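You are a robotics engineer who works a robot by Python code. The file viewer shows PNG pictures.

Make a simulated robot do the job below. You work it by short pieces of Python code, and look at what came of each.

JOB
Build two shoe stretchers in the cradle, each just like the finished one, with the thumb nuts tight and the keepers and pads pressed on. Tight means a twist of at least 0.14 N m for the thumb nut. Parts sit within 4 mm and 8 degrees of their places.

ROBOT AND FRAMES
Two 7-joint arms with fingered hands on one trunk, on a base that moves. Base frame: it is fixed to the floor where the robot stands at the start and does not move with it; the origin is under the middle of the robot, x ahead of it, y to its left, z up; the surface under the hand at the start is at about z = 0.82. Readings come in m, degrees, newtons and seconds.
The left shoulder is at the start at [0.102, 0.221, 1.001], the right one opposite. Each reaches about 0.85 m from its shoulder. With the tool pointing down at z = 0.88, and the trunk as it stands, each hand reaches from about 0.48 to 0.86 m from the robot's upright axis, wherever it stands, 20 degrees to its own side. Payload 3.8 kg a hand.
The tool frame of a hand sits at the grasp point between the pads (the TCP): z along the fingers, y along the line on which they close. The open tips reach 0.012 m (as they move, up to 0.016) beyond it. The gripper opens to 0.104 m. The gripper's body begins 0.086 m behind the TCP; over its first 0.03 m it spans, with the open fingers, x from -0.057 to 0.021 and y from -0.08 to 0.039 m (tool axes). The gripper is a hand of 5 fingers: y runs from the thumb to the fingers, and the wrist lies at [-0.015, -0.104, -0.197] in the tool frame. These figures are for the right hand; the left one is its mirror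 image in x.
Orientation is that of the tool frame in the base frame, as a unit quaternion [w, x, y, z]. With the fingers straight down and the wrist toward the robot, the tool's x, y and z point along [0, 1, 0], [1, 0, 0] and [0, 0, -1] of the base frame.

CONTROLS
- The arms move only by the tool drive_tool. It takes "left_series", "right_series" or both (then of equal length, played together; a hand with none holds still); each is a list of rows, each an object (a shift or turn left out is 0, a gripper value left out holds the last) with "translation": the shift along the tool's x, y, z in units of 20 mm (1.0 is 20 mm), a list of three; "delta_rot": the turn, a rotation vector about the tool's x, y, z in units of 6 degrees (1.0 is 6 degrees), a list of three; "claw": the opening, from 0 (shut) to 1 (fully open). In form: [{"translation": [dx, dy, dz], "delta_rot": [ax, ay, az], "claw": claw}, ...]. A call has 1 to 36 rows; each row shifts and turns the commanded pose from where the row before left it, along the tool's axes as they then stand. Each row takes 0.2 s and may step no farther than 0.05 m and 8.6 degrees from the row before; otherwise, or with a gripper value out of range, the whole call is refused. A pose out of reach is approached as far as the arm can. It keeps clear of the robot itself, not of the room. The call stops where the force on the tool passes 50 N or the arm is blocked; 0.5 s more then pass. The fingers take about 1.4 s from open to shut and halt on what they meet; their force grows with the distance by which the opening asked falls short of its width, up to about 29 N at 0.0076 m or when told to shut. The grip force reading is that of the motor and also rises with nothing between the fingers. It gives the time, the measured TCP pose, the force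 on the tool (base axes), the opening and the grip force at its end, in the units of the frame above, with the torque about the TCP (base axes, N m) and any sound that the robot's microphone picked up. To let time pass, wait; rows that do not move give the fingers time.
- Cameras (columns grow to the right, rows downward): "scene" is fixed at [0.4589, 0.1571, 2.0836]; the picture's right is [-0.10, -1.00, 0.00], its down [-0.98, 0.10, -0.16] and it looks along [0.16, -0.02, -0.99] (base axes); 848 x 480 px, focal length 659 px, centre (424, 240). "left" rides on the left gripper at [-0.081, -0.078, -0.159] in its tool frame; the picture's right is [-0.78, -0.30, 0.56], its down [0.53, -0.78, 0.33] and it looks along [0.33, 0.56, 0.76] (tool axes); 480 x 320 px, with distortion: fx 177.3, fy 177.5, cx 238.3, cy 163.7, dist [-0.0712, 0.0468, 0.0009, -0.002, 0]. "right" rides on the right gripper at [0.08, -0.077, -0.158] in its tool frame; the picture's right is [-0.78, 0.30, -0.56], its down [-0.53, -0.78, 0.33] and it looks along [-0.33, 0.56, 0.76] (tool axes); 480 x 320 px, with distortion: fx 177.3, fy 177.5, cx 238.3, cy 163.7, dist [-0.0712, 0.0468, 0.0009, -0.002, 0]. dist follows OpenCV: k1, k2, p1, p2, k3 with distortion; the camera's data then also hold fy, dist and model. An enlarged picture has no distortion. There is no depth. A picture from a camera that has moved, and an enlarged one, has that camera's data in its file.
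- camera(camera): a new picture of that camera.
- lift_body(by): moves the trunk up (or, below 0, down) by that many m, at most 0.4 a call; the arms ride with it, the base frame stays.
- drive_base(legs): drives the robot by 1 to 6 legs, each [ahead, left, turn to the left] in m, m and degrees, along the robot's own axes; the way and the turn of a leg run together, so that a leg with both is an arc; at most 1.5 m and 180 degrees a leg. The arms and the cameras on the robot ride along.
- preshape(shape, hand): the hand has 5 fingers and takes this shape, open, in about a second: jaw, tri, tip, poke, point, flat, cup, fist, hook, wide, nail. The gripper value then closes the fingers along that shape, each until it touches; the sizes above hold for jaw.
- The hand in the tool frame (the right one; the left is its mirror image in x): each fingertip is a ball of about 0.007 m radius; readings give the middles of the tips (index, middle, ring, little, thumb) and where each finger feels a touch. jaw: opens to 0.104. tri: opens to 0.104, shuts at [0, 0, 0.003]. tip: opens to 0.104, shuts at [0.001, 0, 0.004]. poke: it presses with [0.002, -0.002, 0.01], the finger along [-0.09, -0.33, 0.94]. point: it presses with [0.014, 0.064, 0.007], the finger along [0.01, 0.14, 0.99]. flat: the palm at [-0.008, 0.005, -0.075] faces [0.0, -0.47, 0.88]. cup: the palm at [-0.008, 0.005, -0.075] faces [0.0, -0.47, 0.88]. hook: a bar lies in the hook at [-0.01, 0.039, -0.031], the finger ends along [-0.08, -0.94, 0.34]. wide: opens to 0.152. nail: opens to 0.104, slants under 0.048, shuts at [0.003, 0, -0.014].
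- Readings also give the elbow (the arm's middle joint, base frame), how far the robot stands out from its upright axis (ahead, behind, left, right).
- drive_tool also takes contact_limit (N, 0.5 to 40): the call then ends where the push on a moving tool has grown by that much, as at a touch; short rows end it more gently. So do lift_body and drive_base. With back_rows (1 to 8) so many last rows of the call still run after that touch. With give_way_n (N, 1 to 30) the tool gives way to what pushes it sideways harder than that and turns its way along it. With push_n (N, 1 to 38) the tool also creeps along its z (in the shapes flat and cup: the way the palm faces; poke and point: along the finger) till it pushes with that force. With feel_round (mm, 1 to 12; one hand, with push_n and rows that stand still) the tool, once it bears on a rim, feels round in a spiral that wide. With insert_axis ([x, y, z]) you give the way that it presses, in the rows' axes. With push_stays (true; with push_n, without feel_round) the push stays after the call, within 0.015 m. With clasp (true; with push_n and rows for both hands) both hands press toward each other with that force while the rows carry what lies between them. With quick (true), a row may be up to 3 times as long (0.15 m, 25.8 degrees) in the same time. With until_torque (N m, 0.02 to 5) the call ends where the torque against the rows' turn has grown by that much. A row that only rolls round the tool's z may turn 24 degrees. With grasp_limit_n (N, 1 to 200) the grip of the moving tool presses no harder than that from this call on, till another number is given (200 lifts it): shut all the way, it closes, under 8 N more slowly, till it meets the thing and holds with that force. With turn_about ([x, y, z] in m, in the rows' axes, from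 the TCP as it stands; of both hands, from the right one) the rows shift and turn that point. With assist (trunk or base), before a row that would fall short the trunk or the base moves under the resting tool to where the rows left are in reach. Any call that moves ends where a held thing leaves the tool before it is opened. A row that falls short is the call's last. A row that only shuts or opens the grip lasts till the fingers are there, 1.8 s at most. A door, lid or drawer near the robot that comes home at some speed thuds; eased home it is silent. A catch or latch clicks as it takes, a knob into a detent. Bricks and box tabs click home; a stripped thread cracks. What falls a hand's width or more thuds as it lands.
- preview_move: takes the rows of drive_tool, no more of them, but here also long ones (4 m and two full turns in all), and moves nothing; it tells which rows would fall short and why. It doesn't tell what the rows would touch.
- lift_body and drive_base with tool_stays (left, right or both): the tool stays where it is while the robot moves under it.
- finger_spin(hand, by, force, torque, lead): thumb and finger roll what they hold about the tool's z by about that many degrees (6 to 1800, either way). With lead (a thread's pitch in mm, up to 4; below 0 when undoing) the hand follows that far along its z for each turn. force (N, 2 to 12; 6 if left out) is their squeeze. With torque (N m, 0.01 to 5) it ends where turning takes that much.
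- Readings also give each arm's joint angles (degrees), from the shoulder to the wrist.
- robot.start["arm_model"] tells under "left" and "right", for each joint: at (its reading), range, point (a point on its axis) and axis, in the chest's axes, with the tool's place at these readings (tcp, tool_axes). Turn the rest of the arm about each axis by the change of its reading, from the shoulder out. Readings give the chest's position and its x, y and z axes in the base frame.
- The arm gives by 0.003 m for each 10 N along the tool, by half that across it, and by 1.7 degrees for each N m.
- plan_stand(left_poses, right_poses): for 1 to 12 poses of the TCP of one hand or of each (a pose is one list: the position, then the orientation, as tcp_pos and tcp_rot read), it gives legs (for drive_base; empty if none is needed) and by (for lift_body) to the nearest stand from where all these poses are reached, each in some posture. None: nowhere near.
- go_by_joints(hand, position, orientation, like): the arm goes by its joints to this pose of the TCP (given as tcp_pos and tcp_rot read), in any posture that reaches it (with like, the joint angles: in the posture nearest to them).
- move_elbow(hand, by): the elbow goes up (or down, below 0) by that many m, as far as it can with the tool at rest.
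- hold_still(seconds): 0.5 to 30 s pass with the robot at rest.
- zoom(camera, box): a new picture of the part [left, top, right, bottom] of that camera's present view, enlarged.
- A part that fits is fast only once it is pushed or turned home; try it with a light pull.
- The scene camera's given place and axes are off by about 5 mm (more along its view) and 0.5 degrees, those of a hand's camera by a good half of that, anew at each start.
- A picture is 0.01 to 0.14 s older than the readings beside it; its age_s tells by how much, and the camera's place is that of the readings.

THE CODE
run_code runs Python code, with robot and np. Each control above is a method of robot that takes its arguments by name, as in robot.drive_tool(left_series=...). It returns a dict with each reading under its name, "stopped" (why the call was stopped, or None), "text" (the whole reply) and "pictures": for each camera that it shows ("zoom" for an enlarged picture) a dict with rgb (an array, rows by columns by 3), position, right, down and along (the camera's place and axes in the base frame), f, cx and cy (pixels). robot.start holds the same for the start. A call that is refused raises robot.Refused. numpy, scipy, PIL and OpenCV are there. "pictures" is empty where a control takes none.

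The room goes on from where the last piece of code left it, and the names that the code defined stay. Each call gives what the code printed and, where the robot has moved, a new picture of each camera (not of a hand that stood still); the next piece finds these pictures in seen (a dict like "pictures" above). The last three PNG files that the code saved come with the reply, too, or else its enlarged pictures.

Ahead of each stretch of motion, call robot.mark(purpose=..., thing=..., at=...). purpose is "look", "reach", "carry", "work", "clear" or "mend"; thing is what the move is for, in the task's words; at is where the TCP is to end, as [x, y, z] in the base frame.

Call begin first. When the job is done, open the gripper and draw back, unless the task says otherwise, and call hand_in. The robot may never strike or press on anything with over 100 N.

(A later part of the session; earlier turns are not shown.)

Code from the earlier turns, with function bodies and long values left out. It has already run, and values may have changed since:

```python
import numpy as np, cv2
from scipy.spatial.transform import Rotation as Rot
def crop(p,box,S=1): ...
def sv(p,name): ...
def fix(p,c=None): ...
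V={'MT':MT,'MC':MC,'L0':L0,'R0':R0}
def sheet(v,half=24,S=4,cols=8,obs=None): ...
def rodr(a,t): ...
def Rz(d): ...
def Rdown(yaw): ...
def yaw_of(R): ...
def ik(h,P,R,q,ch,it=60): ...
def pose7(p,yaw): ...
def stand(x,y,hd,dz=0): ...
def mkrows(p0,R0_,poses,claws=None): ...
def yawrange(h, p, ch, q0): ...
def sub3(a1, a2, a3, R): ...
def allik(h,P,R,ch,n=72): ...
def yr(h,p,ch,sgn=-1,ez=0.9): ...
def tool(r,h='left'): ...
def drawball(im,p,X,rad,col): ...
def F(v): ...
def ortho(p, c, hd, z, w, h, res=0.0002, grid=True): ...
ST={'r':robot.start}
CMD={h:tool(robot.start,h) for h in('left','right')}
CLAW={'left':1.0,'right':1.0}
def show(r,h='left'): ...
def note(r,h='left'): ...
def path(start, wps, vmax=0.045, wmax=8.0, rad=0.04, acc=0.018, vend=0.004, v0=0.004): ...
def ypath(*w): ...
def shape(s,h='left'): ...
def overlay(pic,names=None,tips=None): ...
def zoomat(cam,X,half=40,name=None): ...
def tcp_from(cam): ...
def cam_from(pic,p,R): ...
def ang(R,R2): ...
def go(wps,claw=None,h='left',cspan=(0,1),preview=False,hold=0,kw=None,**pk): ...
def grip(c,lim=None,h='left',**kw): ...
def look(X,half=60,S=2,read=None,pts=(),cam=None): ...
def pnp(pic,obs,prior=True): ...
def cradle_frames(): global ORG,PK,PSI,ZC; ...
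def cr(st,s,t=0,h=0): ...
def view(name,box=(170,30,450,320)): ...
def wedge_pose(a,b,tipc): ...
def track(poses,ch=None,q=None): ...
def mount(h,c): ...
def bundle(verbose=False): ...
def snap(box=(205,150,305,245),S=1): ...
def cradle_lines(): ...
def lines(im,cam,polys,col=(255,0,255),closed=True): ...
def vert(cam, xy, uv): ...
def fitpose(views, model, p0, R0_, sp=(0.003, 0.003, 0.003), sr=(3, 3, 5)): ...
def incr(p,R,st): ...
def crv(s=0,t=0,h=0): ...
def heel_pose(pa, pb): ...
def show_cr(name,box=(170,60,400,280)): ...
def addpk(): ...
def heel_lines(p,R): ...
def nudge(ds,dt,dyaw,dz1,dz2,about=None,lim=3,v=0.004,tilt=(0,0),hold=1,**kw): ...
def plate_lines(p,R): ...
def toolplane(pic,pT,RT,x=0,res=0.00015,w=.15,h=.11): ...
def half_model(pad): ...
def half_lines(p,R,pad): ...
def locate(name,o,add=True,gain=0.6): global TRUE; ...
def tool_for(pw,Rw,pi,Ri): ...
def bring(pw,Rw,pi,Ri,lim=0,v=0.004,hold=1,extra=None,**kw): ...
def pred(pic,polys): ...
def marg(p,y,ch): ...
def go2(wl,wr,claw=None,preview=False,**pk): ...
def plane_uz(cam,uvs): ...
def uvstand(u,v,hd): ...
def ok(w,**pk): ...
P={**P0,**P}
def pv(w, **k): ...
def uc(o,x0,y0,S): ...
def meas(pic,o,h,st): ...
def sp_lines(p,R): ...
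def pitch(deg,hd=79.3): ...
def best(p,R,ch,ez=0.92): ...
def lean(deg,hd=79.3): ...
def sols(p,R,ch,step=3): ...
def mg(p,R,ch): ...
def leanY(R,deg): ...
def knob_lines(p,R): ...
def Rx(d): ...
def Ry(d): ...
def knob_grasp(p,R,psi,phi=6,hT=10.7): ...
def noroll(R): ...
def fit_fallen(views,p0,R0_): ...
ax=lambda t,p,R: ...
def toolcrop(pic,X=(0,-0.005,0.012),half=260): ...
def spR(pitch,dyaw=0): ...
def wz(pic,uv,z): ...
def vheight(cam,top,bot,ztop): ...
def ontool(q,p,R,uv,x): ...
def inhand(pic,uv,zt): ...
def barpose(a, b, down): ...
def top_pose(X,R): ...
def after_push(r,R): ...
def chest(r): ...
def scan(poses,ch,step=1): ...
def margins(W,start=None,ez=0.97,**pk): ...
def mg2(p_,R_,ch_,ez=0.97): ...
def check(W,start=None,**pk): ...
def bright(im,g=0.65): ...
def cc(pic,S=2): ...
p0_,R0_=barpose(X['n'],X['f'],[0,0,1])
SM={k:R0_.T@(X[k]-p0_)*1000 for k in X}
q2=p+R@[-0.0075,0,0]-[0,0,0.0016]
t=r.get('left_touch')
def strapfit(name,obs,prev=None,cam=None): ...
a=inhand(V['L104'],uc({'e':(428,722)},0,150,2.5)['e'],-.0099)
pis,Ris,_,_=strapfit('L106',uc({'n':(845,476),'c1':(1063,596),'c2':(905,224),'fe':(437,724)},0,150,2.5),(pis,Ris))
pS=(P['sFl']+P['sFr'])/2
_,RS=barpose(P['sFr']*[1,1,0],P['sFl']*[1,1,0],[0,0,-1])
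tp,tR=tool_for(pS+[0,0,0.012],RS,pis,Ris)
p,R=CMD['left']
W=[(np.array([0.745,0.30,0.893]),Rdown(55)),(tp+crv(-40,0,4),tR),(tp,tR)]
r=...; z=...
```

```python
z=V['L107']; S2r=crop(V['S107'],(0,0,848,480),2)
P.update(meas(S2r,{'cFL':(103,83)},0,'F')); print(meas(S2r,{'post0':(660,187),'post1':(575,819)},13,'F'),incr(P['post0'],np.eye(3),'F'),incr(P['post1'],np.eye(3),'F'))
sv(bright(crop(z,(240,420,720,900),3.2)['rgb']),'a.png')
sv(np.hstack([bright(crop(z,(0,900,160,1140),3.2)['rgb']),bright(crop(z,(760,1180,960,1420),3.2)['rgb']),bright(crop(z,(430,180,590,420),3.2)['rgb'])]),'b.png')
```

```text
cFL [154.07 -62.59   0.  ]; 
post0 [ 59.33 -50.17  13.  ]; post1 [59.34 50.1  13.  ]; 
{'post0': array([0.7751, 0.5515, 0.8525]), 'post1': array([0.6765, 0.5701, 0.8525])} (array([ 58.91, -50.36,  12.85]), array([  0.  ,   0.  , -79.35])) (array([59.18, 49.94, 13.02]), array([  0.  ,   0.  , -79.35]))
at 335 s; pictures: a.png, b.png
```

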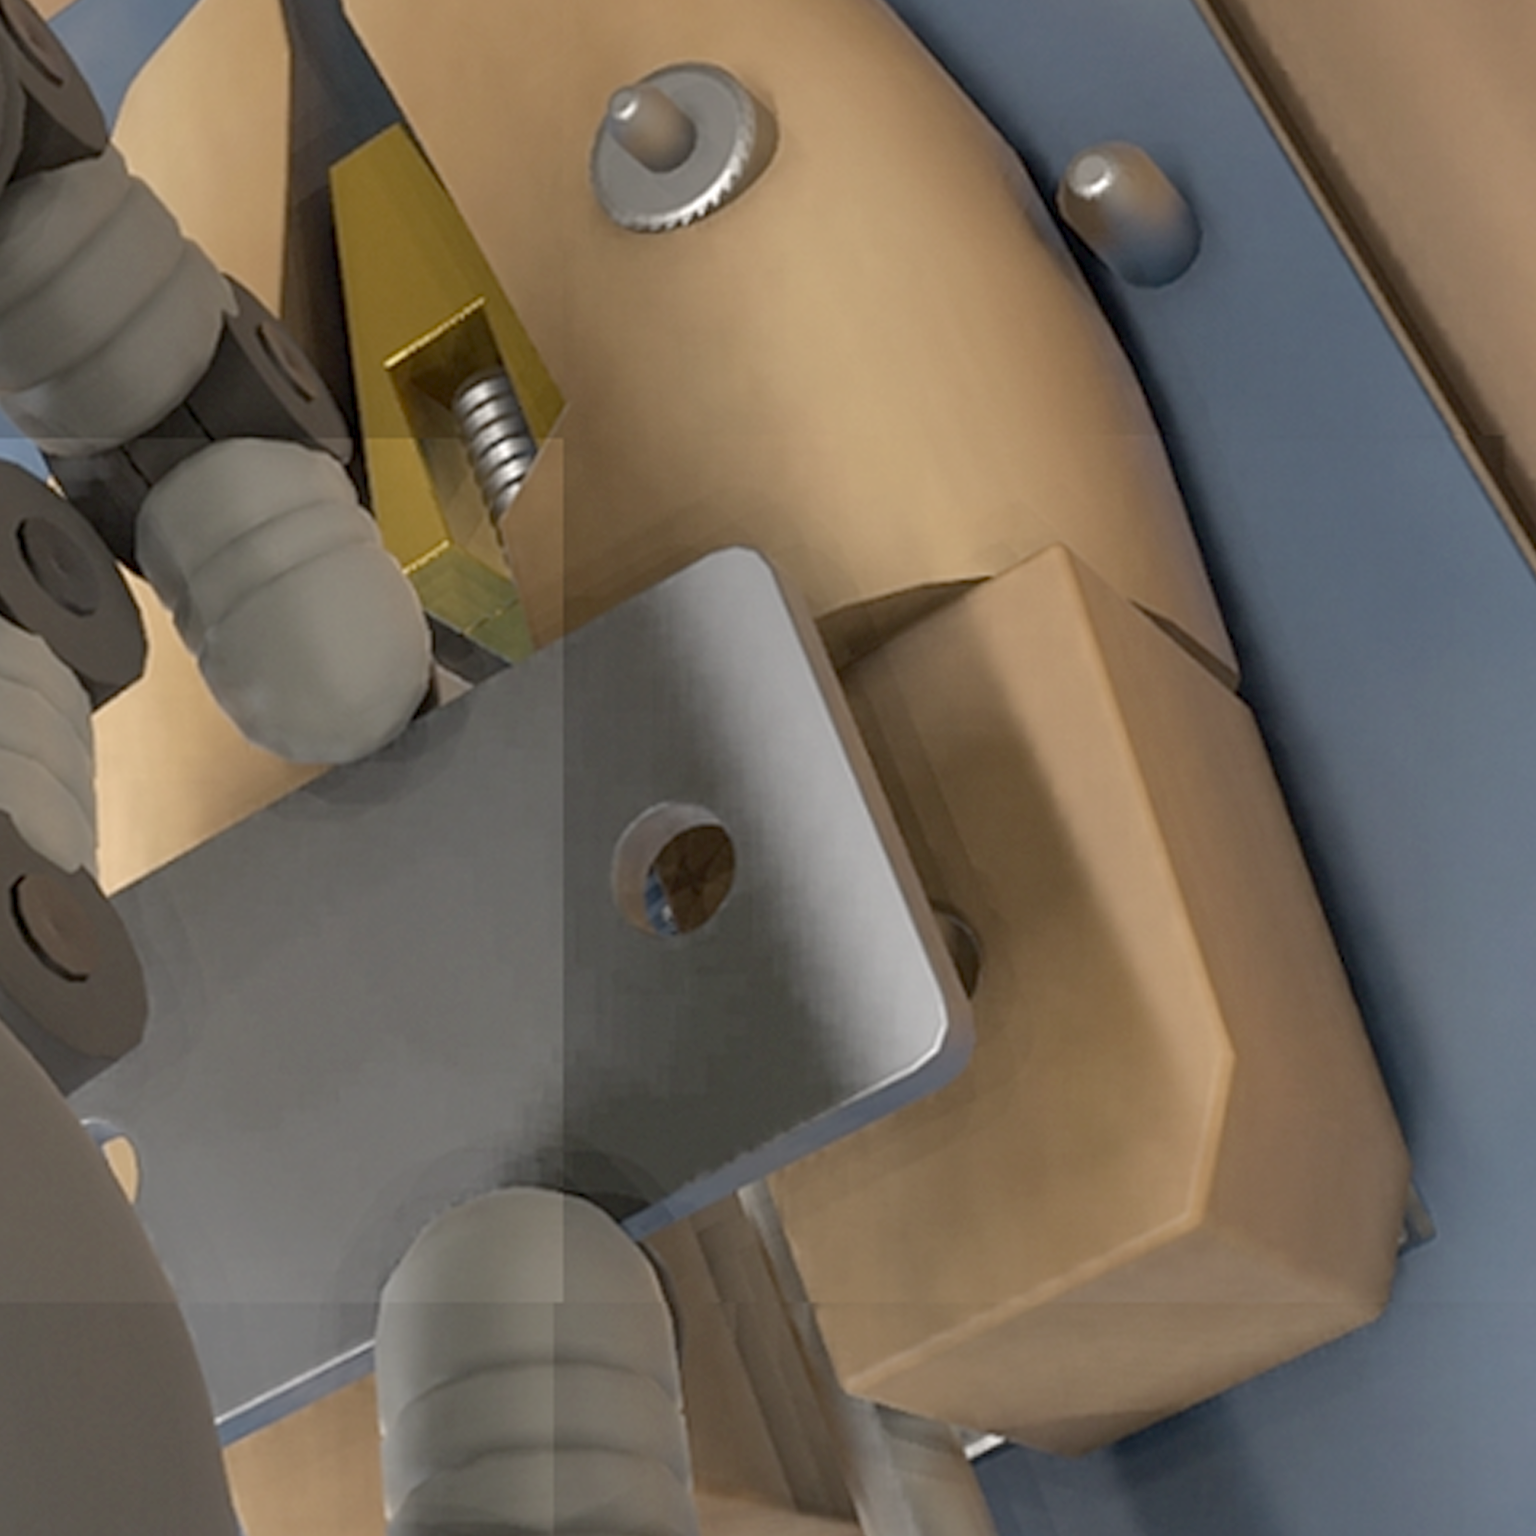

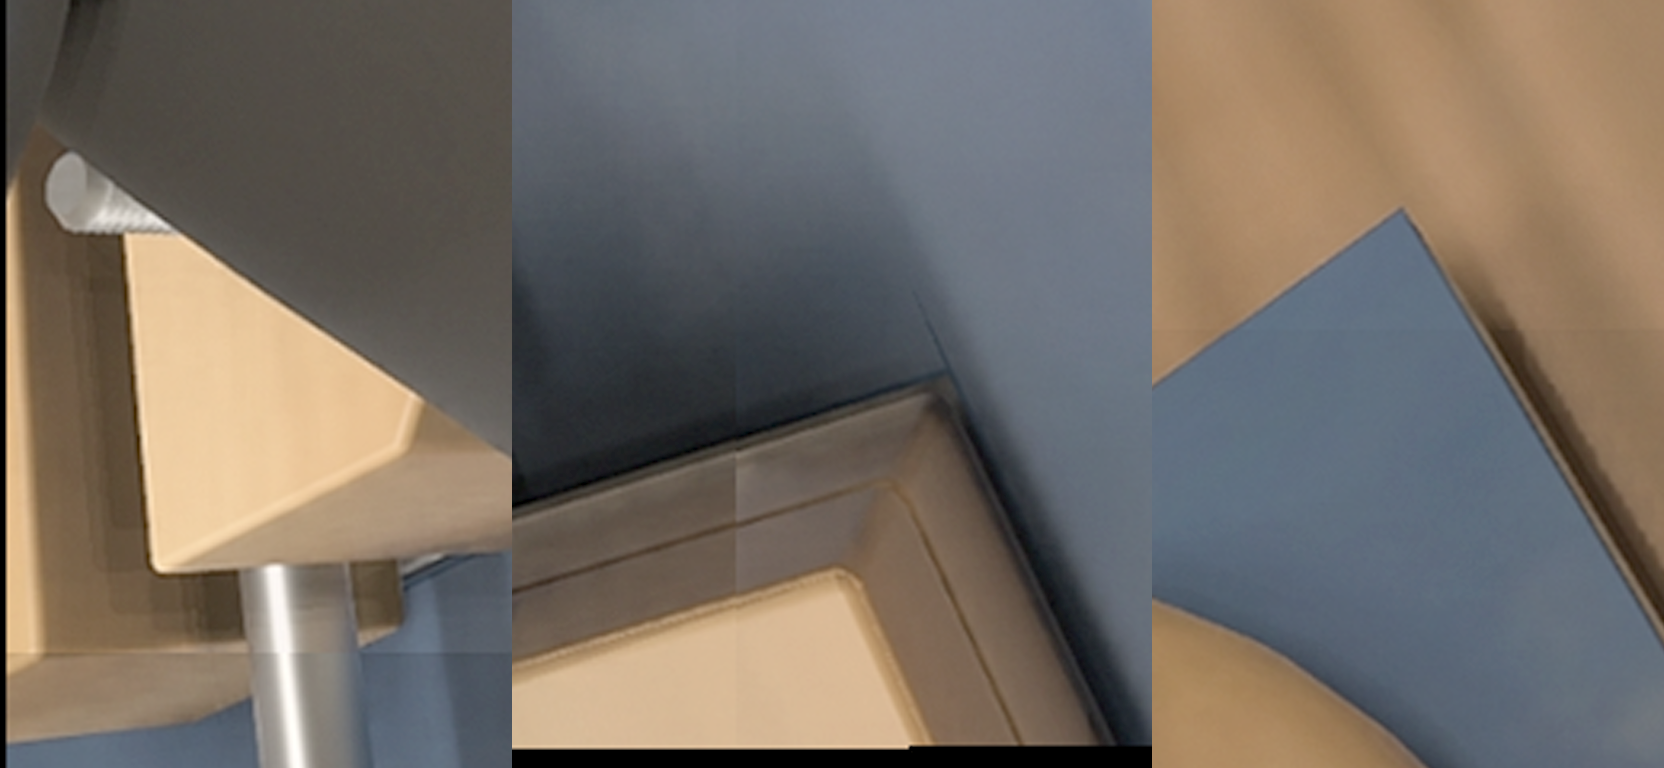

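```python
o=uc({'padF':(624,102),'post0':(1090,174),'Fp1':(1434,1238)},240,420,3.2)
o.update(uc({'sNr':(66,182)},0,900,3.2)); o.update(uc({'Fh0':(947-512,372),'hF_fr':(848-512,568)},760,1180,3.2)); o.update(uc({'cFL':(1402-1152,208)},430,180,3.2))
c=locate('L107',o,add=False,gain=0.0)
pis,Ris,pw,Rw=strapfit('L107',uc({'n':(674,870),'c1':(948,1022),'c2':(756,550),'fe':(140,1170)},240,420,3.2),(pis,Ris),cam=c)
print(incr(pw,Rw@Rz(180),'F'),incr(pS,RS@Rz(180),'F'))
for k in 'nf': print(k,incr(pw+Rw@(SM[k]+[0,0,-4])/1000,Rw,'F')[0])
```

```text
pnp res [0.3, 0.6, 2.3, 0.7, 0.2, -1.2, -0.2, 1.0, 1.2, 1.9, -2.7, -1.9, -0.9, -1.3] d [0.2357 0.077  0.7215] [ 0.0185  0.0385 -0.0559]
  vision tcp [0.7163 0.5013 0.898 ] yaw 79.13 minus cmd [-3.8219  0.3727 -2.7289] [ 0.0016 -0.0337  0.2266] minus reading [-0.5832 -0.3494 -1.5889]
fit res [0.8, -1.4, -0.5, 0.6, 0.0, -0.2, -0.3, 0.7]
  shift [ 0.5171  0.8036 -0.4745] turn [-0.2935  2.2947 -0.4806] sd [0.23 0.41 0.65] [1.08 0.7  0.35]
in hand [ 5.2405  1.1173 -7.6272] [-5.5058 -0.9508  0.5317]
(array([ 0.19,  3.97, 65.79]), array([ 2.17,  0.7 , -0.42])) (array([-0.33,  0.5 , 57.  ]), array([ 0.  ,  0.  , -0.16]))
n [ -0.02 -16.75  61.01]
f [ 0.29 24.99 62.59]
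at 335 s; pictures: none, as the robot has not moved
```

```python
pc,Rc=CMD['left']; pi5=Rc.T@(pw-pc); Ri5=Rc.T@Rw
W=[tool_for(pS+[0,0,0.008]+crv(0,0.3),RS,pi5,Ri5),tool_for(pS+[0,0,0.0045]+crv(0,0.3),RS,pi5,Ri5)]
r=go(W,vmax=0.003,wmax=1.5,rad=0.001,hold=2,v0=0.002,vend=0.002); print(r.get('left_touch'))
z=view('L108',(170,70,330,290)); sv(bright(overlay(crop(z,(240,420,720,900),3.2),['sFr','sFl','padF','post0','Fp1'])),'a.png')
```

```text
t=336.5 stop=None p=[0.72   0.5003 0.894 ] yaw=79.48 tilt=5.63 F=[1.1, 0.1, -0.9] M=[-0.01, -0.03, -0.01] w=0.0284 g=6.9
   q | [73.4, 89.5, -81.8, 77.5, 53.4, -75.7, 104.3] | elbow | [0.3493, 0.4408, 1.1676] | left_mean force: [-0.07, -0.18, -0.8] | left_touch: [[0.0018, 0.0168, -0.0085], -, -, -, [0.0016, -0.0174, -0.0068]] | right_mean force: [-0.17, 0.5, -0.23] | left joints allow a turn about the tool's z of: [60.0, -60.0] | stops so far: 1
   rows 5 err mm [-3.3436  0.4561 -2.8008] deg [ 0.0499 -0.082   0.3049]
[[0.0018, 0.0168, -0.0085], None, None, None, [0.0016, -0.0174, -0.0068]]
at 337 s; pictures: scene, left, a.png
```

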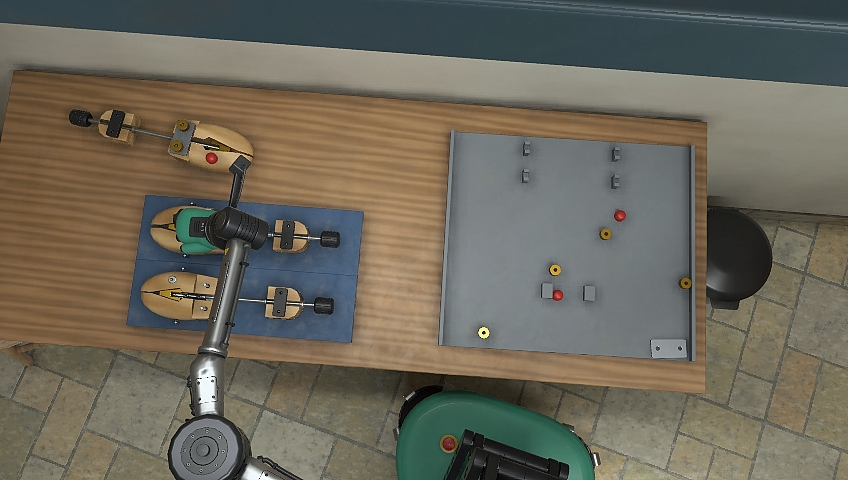

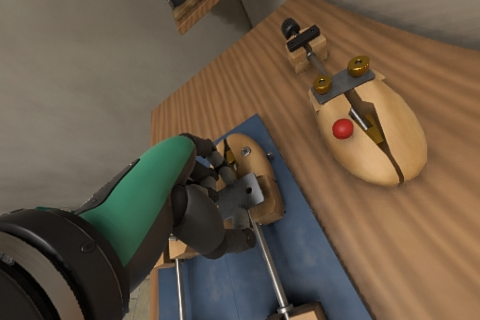

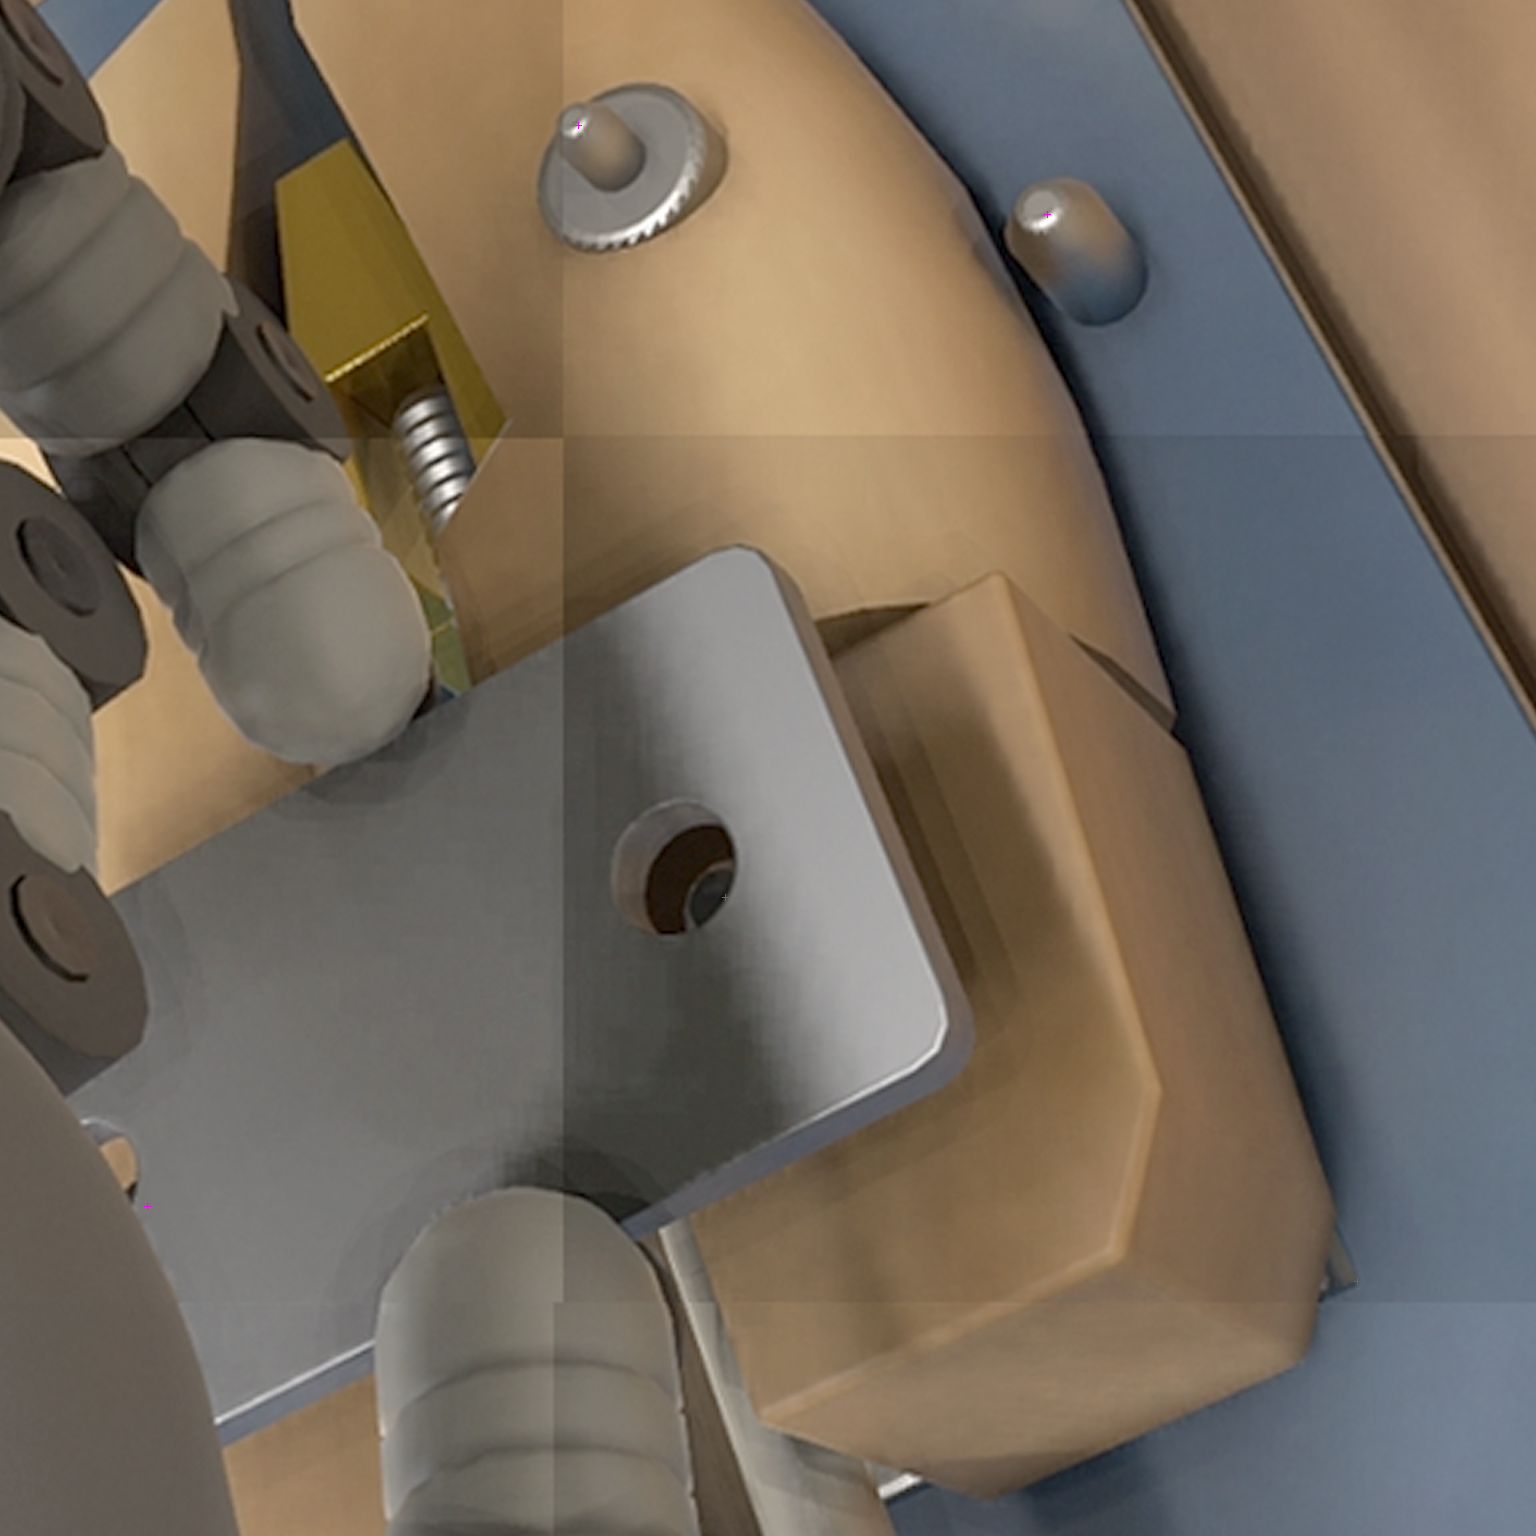

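```python
p,R=CMD['left']
r=go([(p-[0,0,0.018],R)],kw={'contact_limit':3},vmax=0.003,hold=1,v0=0.002,vend=0.002); print(r.get('left_touch'))
z=view('L109',(170,70,330,290)); sv(bright(overlay(crop(z,(240,420,720,900),3.2),['sFr','sFl','padF','post0','Fp1'])),'a.png')
```

```text
t=338.8 stop=stopped in row 8 (left hand): the force on the tool changed by as much as was asked; the commanded pose now lies on the row's line, as far along as the tool got p=[0.7207 0.5017 0.8796] yaw=79.60 tilt=5.76 F=[-0.3, 0.2, 0.7] M=[0.01, -0.02, 0.01] w=0.0291 g=6.2
   q | [71.8, 88.4, -82.7, 76.3, 53.3, -73.6, 105.7] | elbow | [0.3543, 0.4372, 1.1644] | left_touch: [[0.001, 0.0183, -0.0083], -, -, -, [0.0007, -0.0166, -0.0067]] | left joints allow a turn about the tool's z of: [60.0, -50.0] | stops so far: 1 | stopped in row 8 (left hand): the force on the tool changed by as much as was asked; the commanded pose now lies on the row's line, as far along as the tool got
   rows 8 err mm [-2.6436  1.8561  0.7992] deg [ 0.1474 -0.2071  0.424 ]
[[0.001, 0.0183, -0.0083], None, None, None, [0.0007, -0.0166, -0.0067]]
at 339 s; pictures: scene, left, a.png
```

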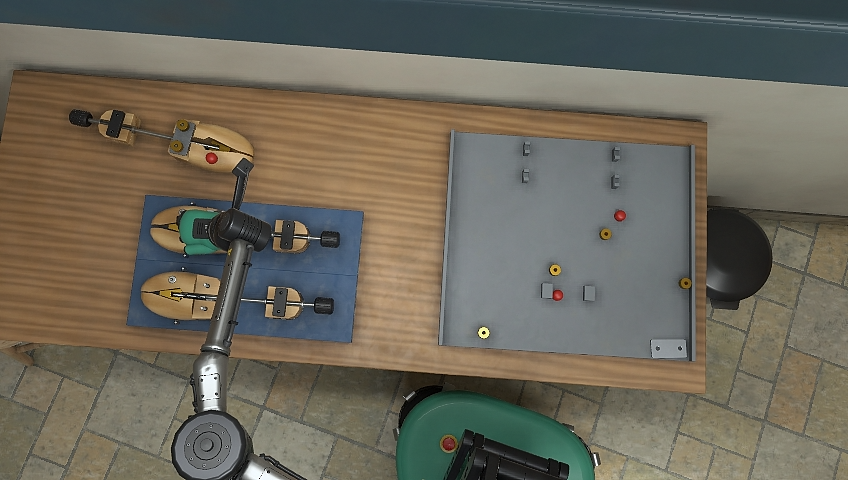

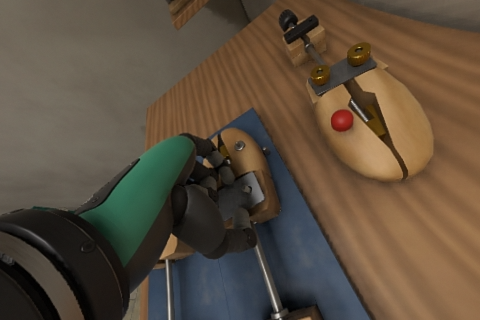

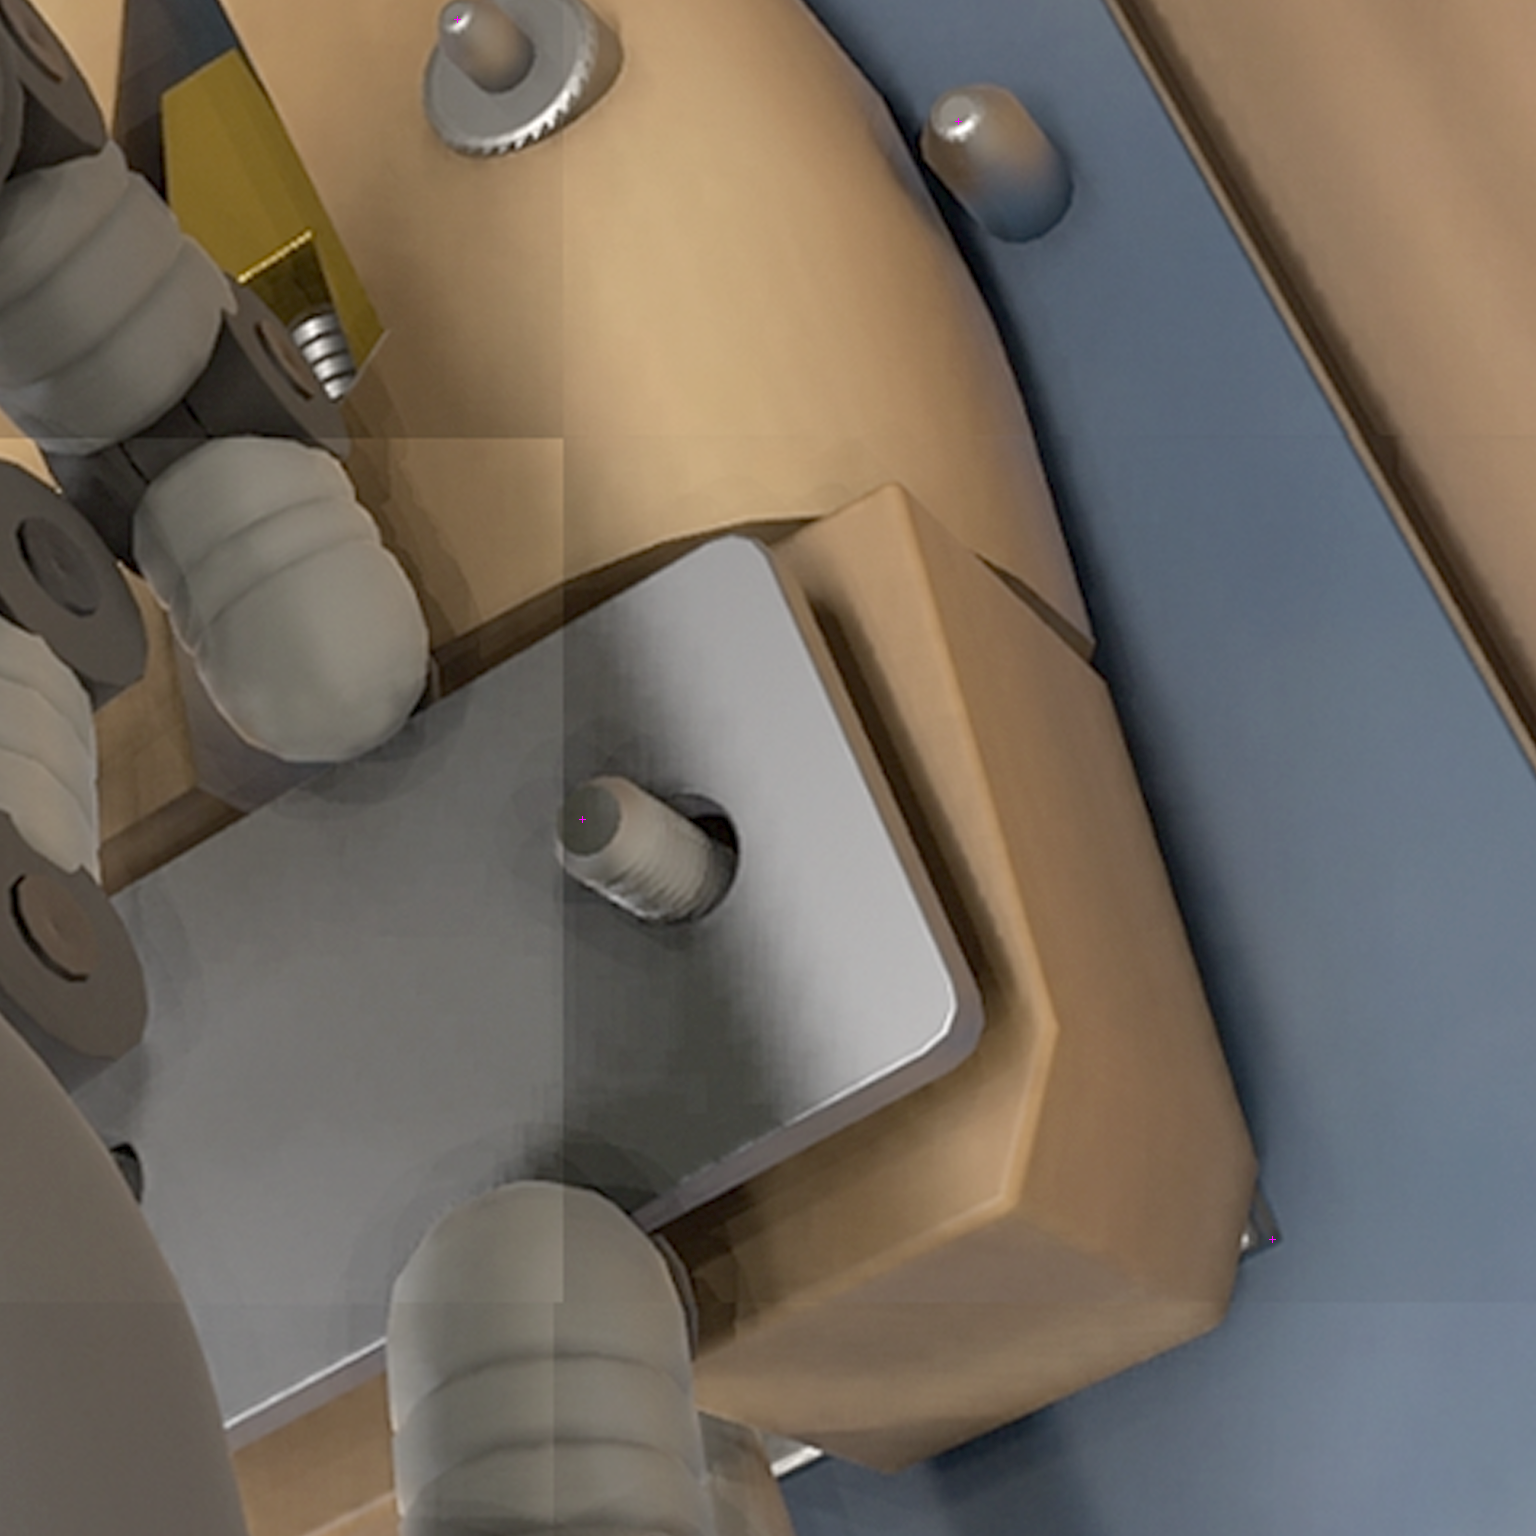

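```python
p,R=CMD['left']
S2c=(P['s2a']+P['s2b'])/2; d=P['s2a']-P['s2b']; ys2=np.degrees(np.arctan2(d[1],d[0]))-90; print(S2c,ys2)
Rk=Rdown(ys2); tgt=np.r_[S2c[:2],0]-Rk@np.array([0.0053,-0.0025,0])
W=[(p+[0,0,0.04],R),(np.array([0.68,0.25,0.93]),Rdown(40)),(np.array([0.56,-0.05,0.92]),Rdown(0)),(tgt+[0.01,0.02,0.88],Rk),(tgt+[0,0,0.838],Rk)]
ch=chest(ST['r'])
if check(W)>10 and ok(W):
    robot.mark(purpose='clear',thing='strap',at=(p+[0,0,0.04]).tolist())
    r=grip(0.385)
    z=view('L110',(170,70,330,290)); sv(bright(crop(z,(240,420,720,900),3.2)['rgb']),'a.png')
```

```text
[ 0.4051 -0.3143  0.832 ] -6.350691069569109
margins [-1, -1, 35, 33, 32, -1, 3, 28, 26, 22, 20, 18, 18, 18, 20, 22, 25, 30, 30, 29, 24, 19, 16, 15] lowest elbow 0.898
at 339 s; pictures: none, as the robot has not moved
```

```python
scan(path(CMD['left'],W),ch,2)
def check(W,start=None,**pk):
    ms=[];lo=[]
    for p_,R_ in path(start or CMD['left'],W,**pk):
        Q,E,m=allik('left',p_,R_,ch,180); k=(Q[:,5]<0)&(E[:,2]>1.05)&(Q[:,0]>np.radians(30))&(Q[:,2]<np.radians(-20))
        ms.append(int(m[k].max()) if k.any() else -1); lo.append(E[:,2].min() if len(E) else 9)
    print('margins',ms,'lowest elbow %.3f'%min(lo)); return min(ms)
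check(W); ok(W)
```

```text
0 [0.721 0.502 0.892] 79 Ez 1.129..1.300 best [-21, 101, -1, 77, 65, -67, 109] Ez 1.212 m 45 | at 0.99: [3, 81, -1, 77, 44, -81, 98]
2 [0.714 0.458 0.921] 72 Ez 1.165..1.339 best [-2, 103, -15, 87, 64, -70, 108] Ez 1.232 m 44 | at 0.99: [130, 93, -132, 87, 50, -81, 100]
4 [0.7   0.371 0.925] 59 Ez 1.167..1.365 best [0, 103, -13, 101, 60, -73, 106] Ez 1.233 m 42 | at 0.99: [126, 92, -128, 101, 49, -83, 99]
6 [0.686 0.285 0.929] 45 Ez 1.086..1.374 best [-13, 111, -1, 110, 62, -69, 107] Ez 1.264 m 34 | at 0.99: [9, 72, 0, 110, 36, -96, 85]
8 [0.661 0.202 0.928] 34 Ez 0.998..1.373 best [82, 83, -84, 118, 48, -87, 96] Ez 1.164 m 26 | at 0.99: [16, 50, -1, 118, 19, -106, 68]
10 [0.628 0.121 0.926] 23 Ez 0.925..1.237 best [56, 73, -56, 124, 41, -94, 93] Ez 1.119 m 20 | at 0.99: [22, 47, -13, 124, 18, -108, 69]
12 [0.596 0.039 0.923] 12 Ez 0.898..1.290 best [67, 63, -69, 126, 39, -96, 93] Ez 1.110 m 18 | at 0.99: [32, 44, -28, 126, 18, -109, 71]
14 [ 0.563 -0.041  0.92 ] 1 Ez 0.899..1.336 best [83, 52, -87, 124, 42, -93, 97] Ez 1.132 m 20 | at 0.99: [41, 37, -42, 124, 17, -108, 71]
16 [ 0.521 -0.118  0.909] -2 Ez 0.903..1.364 best [102, 34, -108, 118, 52, -87, 113] Ez 1.195 m 26 | at 0.99: [50, 27, -56, 118, 15, -111, 78]
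18 [ 0.478 -0.193  0.897] -4 Ez 0.913..1.367 best [108, 15, -115, 108, 60, -83, 121] Ez 1.225 m 32 | at 0.99: [54, 14, -64, 108, 12, -112, 83]
20 [ 0.435 -0.268  0.885] -6 Ez 0.932..1.323 best [97, 2, -106, 95, 56, -90, 117] Ez 1.174 m 25 | at 0.99: [54, -1, -68, 95, 7, -111, 84]
22 [ 0.41  -0.315  0.849] -6 Ez 0.944..1.247 best [75, -6, -92, 82, 34, -98, 106] Ez 1.074 m 17 | at 0.99: [53, -9, -71, 82, 4, -105, 86]
margins [39, 26, 36, 35, 34, 32, 30, 30, 26, 22, 20, 18, 18, 18, 20, 22, 25, 30, 31, 29, 24, 19, 16, 15] lowest elbow 0.898
24 rows: every row is in reach
at 339 s; pictures: scene
```

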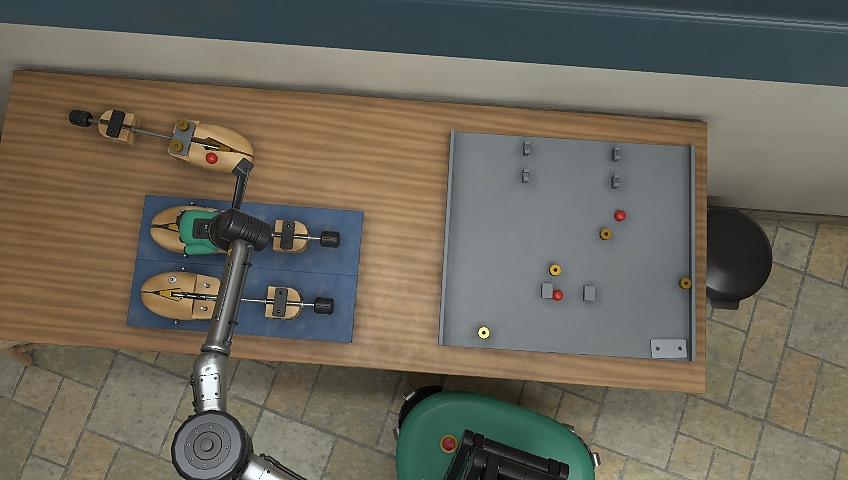

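```python
robot.mark(purpose='clear',thing='strap',at=(p+[0,0,0.04]).tolist())
r=grip(0.385)
z=view('L110',(170,70,330,290)); sv(bright(crop(z,(240,420,720,900),3.2)['rgb']),'b.png')
robot.mark(purpose='reach',thing='strap',at=[tgt[0],tgt[1],0.822])
r=go(W,hold=2); print(r['left_fingertips'])
z=view('L111',(170,100,380,290)); sv(overlay(z,tips=r),'a.png')
```

```text
t=340.0 stop=None p=[0.7209 0.5016 0.8794] yaw=79.60 tilt=5.76 F=[0.1, 0.2, 1.4] M=[0.01, -0.01, 0.04] w=0.0416 g=0.1
   q | [71.8, 88.3, -82.7, 76.2, 53.4, -73.6, 105.7] | elbow | [0.3543, 0.4372, 1.1644] | left_mean force: [-0.02, -0.05, 0.98] | left_touch: [[-0.0005, 0.0242, -0.0074], -, -, -, -] | right_mean force: [0.04, -0.08, 0.04] | left joints allow a turn about the tool's z of: [60.0, -50.0] | stops so far: 1
   tips [[-0.0001, 0.028, -0.0141], [0.0083, -0.002, -0.0596], [-0.0023, -0.0277, -0.0154]]
t=345.5 stop=None p=[ 0.4129 -0.323   0.833 ] yaw=-6.00 tilt=0.00 F=[0.6, -0.7, 0.0] M=[-0.01, 0.0, -0.02] w=0.041 g=0.0
   q | [72.7, -7.9, -91.6, 77.7, 31.1, -96.7, 104.4] | elbow | [0.4048, 0.0158, 1.058] | left_mean force: [0.05, -0.44, -0.07] | right_mean force: [0.24, -0.37, 0.27] | left joints allow a turn about the tool's z of: [160.0, -30.0] | stops so far: 1
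   rows 26 err mm [ 5.9476 -3.1362 -5.    ] deg [0.     0.     0.3507]
[[-0.0012, 0.0279, -0.0145], [0.009, -0.0041, -0.0479], [0.0254, -0.0074, -0.0559], [0.0374, -0.0084, -0.0623], [-0.0006, -0.028, -0.0154]]
at 346 s; pictures: scene, left, b.png, a.png
```

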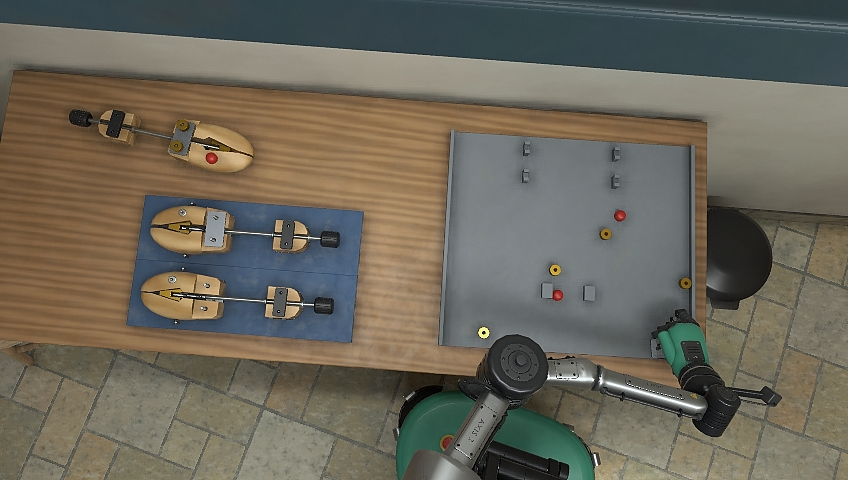

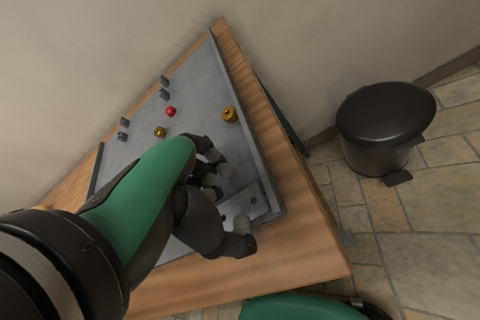

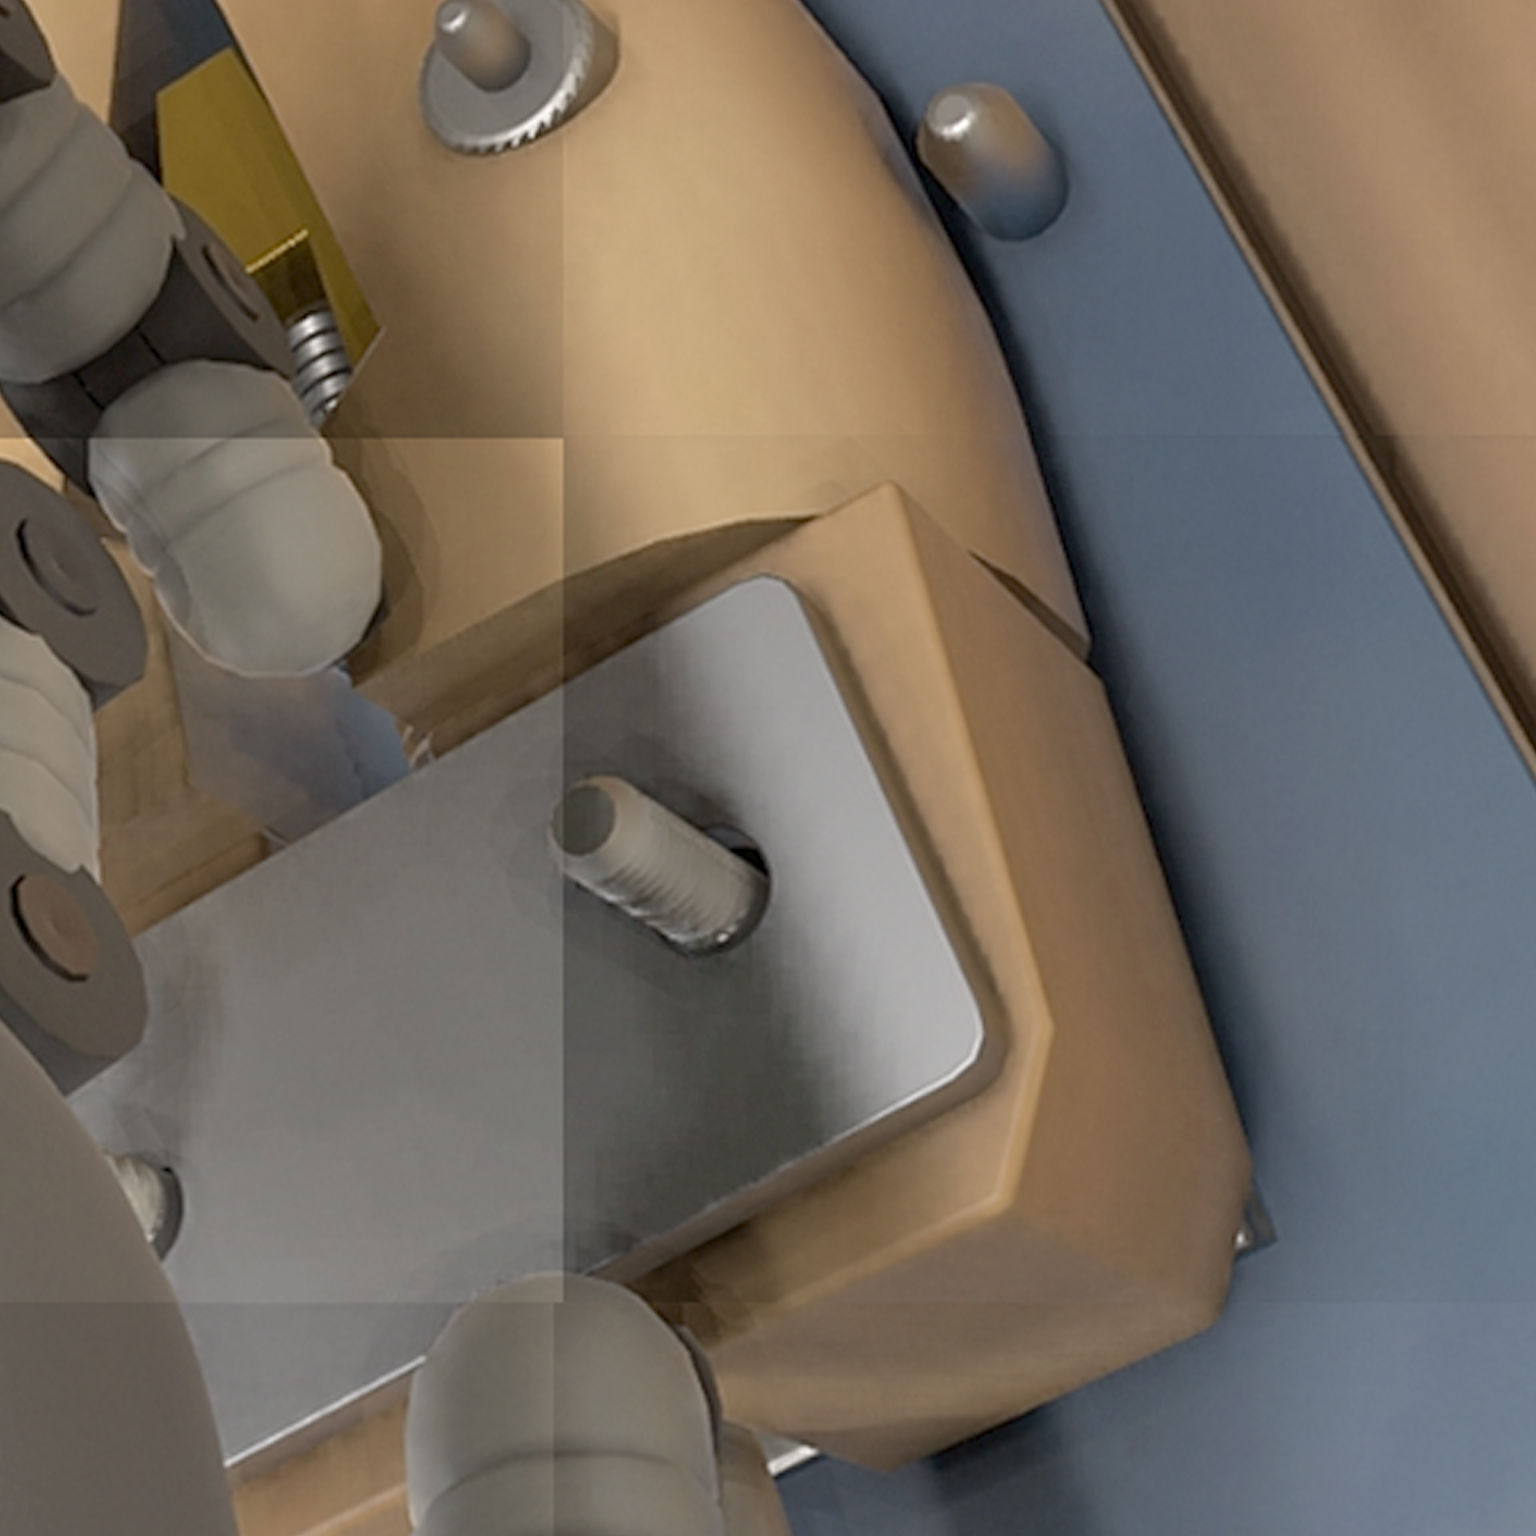

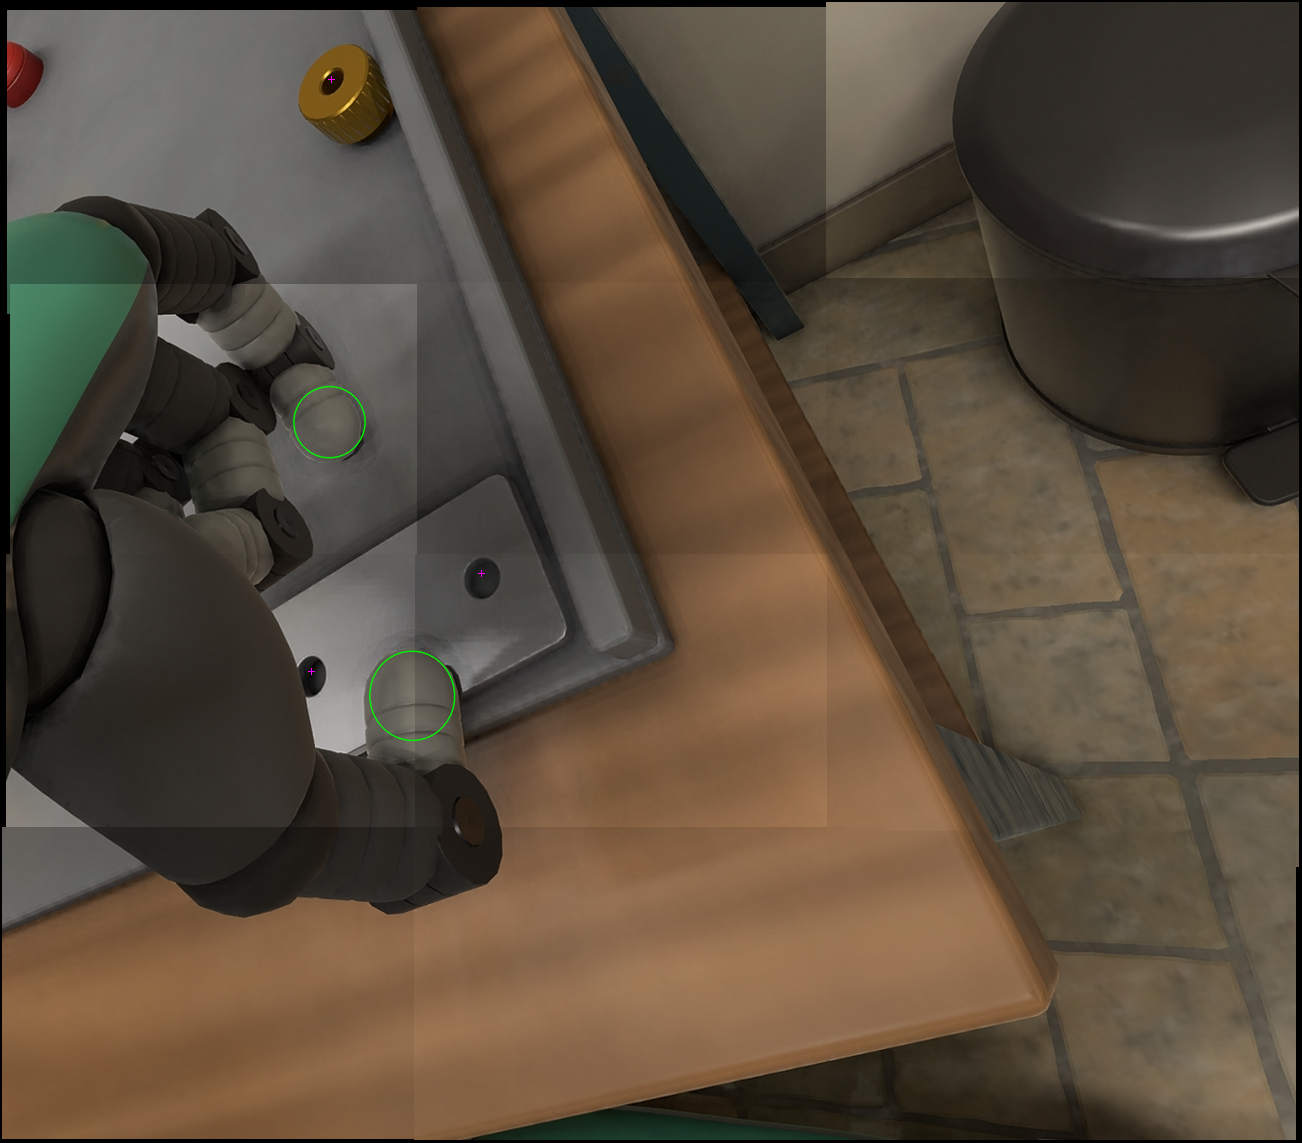

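```python
c=locate('L111',{'s2a':(312,677),'s2b':(482,578),'n4':(332,81)},add=False,gain=0.95)
r=go([(tgt+[0,0,0.829],Rk),(tgt+[0,0,0.8228],Rk)],kw={'contact_limit':3},vmax=0.004,vend=0.002,hold=1,rad=0.002)
print(r['left_fingertips'],r.get('left_touch'))
z=view('L112',(170,100,320,290)); sv(bright(overlay(crop(z,(150,0,700,900),2),['s2a','s2b','n4'])),'a.png')
```

```text
pnp res [-0.5, -0.7, 0.8, 0.2, -0.3, 0.4] d [-0.0248 -0.6289  0.8976] [ 0.006  -0.0203 -0.0125]
  vision tcp [ 0.4129 -0.3224  0.8339] yaw -6.07 minus cmd [ 5.92   -2.5234 -4.1484] [0.1964 0.0888 0.2758] minus reading [-0.0276  0.6128  0.8516]
t=346.7 stop=None p=[ 0.4073 -0.3198  0.8211] yaw=-6.16 tilt=0.49 F=[0.7, 0.1, -0.3] M=[-0.03, 0.04, -0.01] w=0.041 g=0.1
   q | [71.5, -8.0, -92.8, 77.7, 29.8, -96.3, 105.5] | elbow | [0.402, 0.0195, 1.0552] | left joints allow a turn about the tool's z of: [160.0, -30.0] | stops so far: 1
   rows 5 err mm [ 0.3476  0.0638 -1.7   ] deg [-0.0269 -0.4855  0.1888]
[[-0.0012, 0.0279, -0.0145], [0.009, -0.0041, -0.0479], [0.0254, -0.0074, -0.0559], [0.0374, -0.0084, -0.0623], [-0.0006, -0.028, -0.0154]] None
at 347 s; pictures: scene, left, a.png
```

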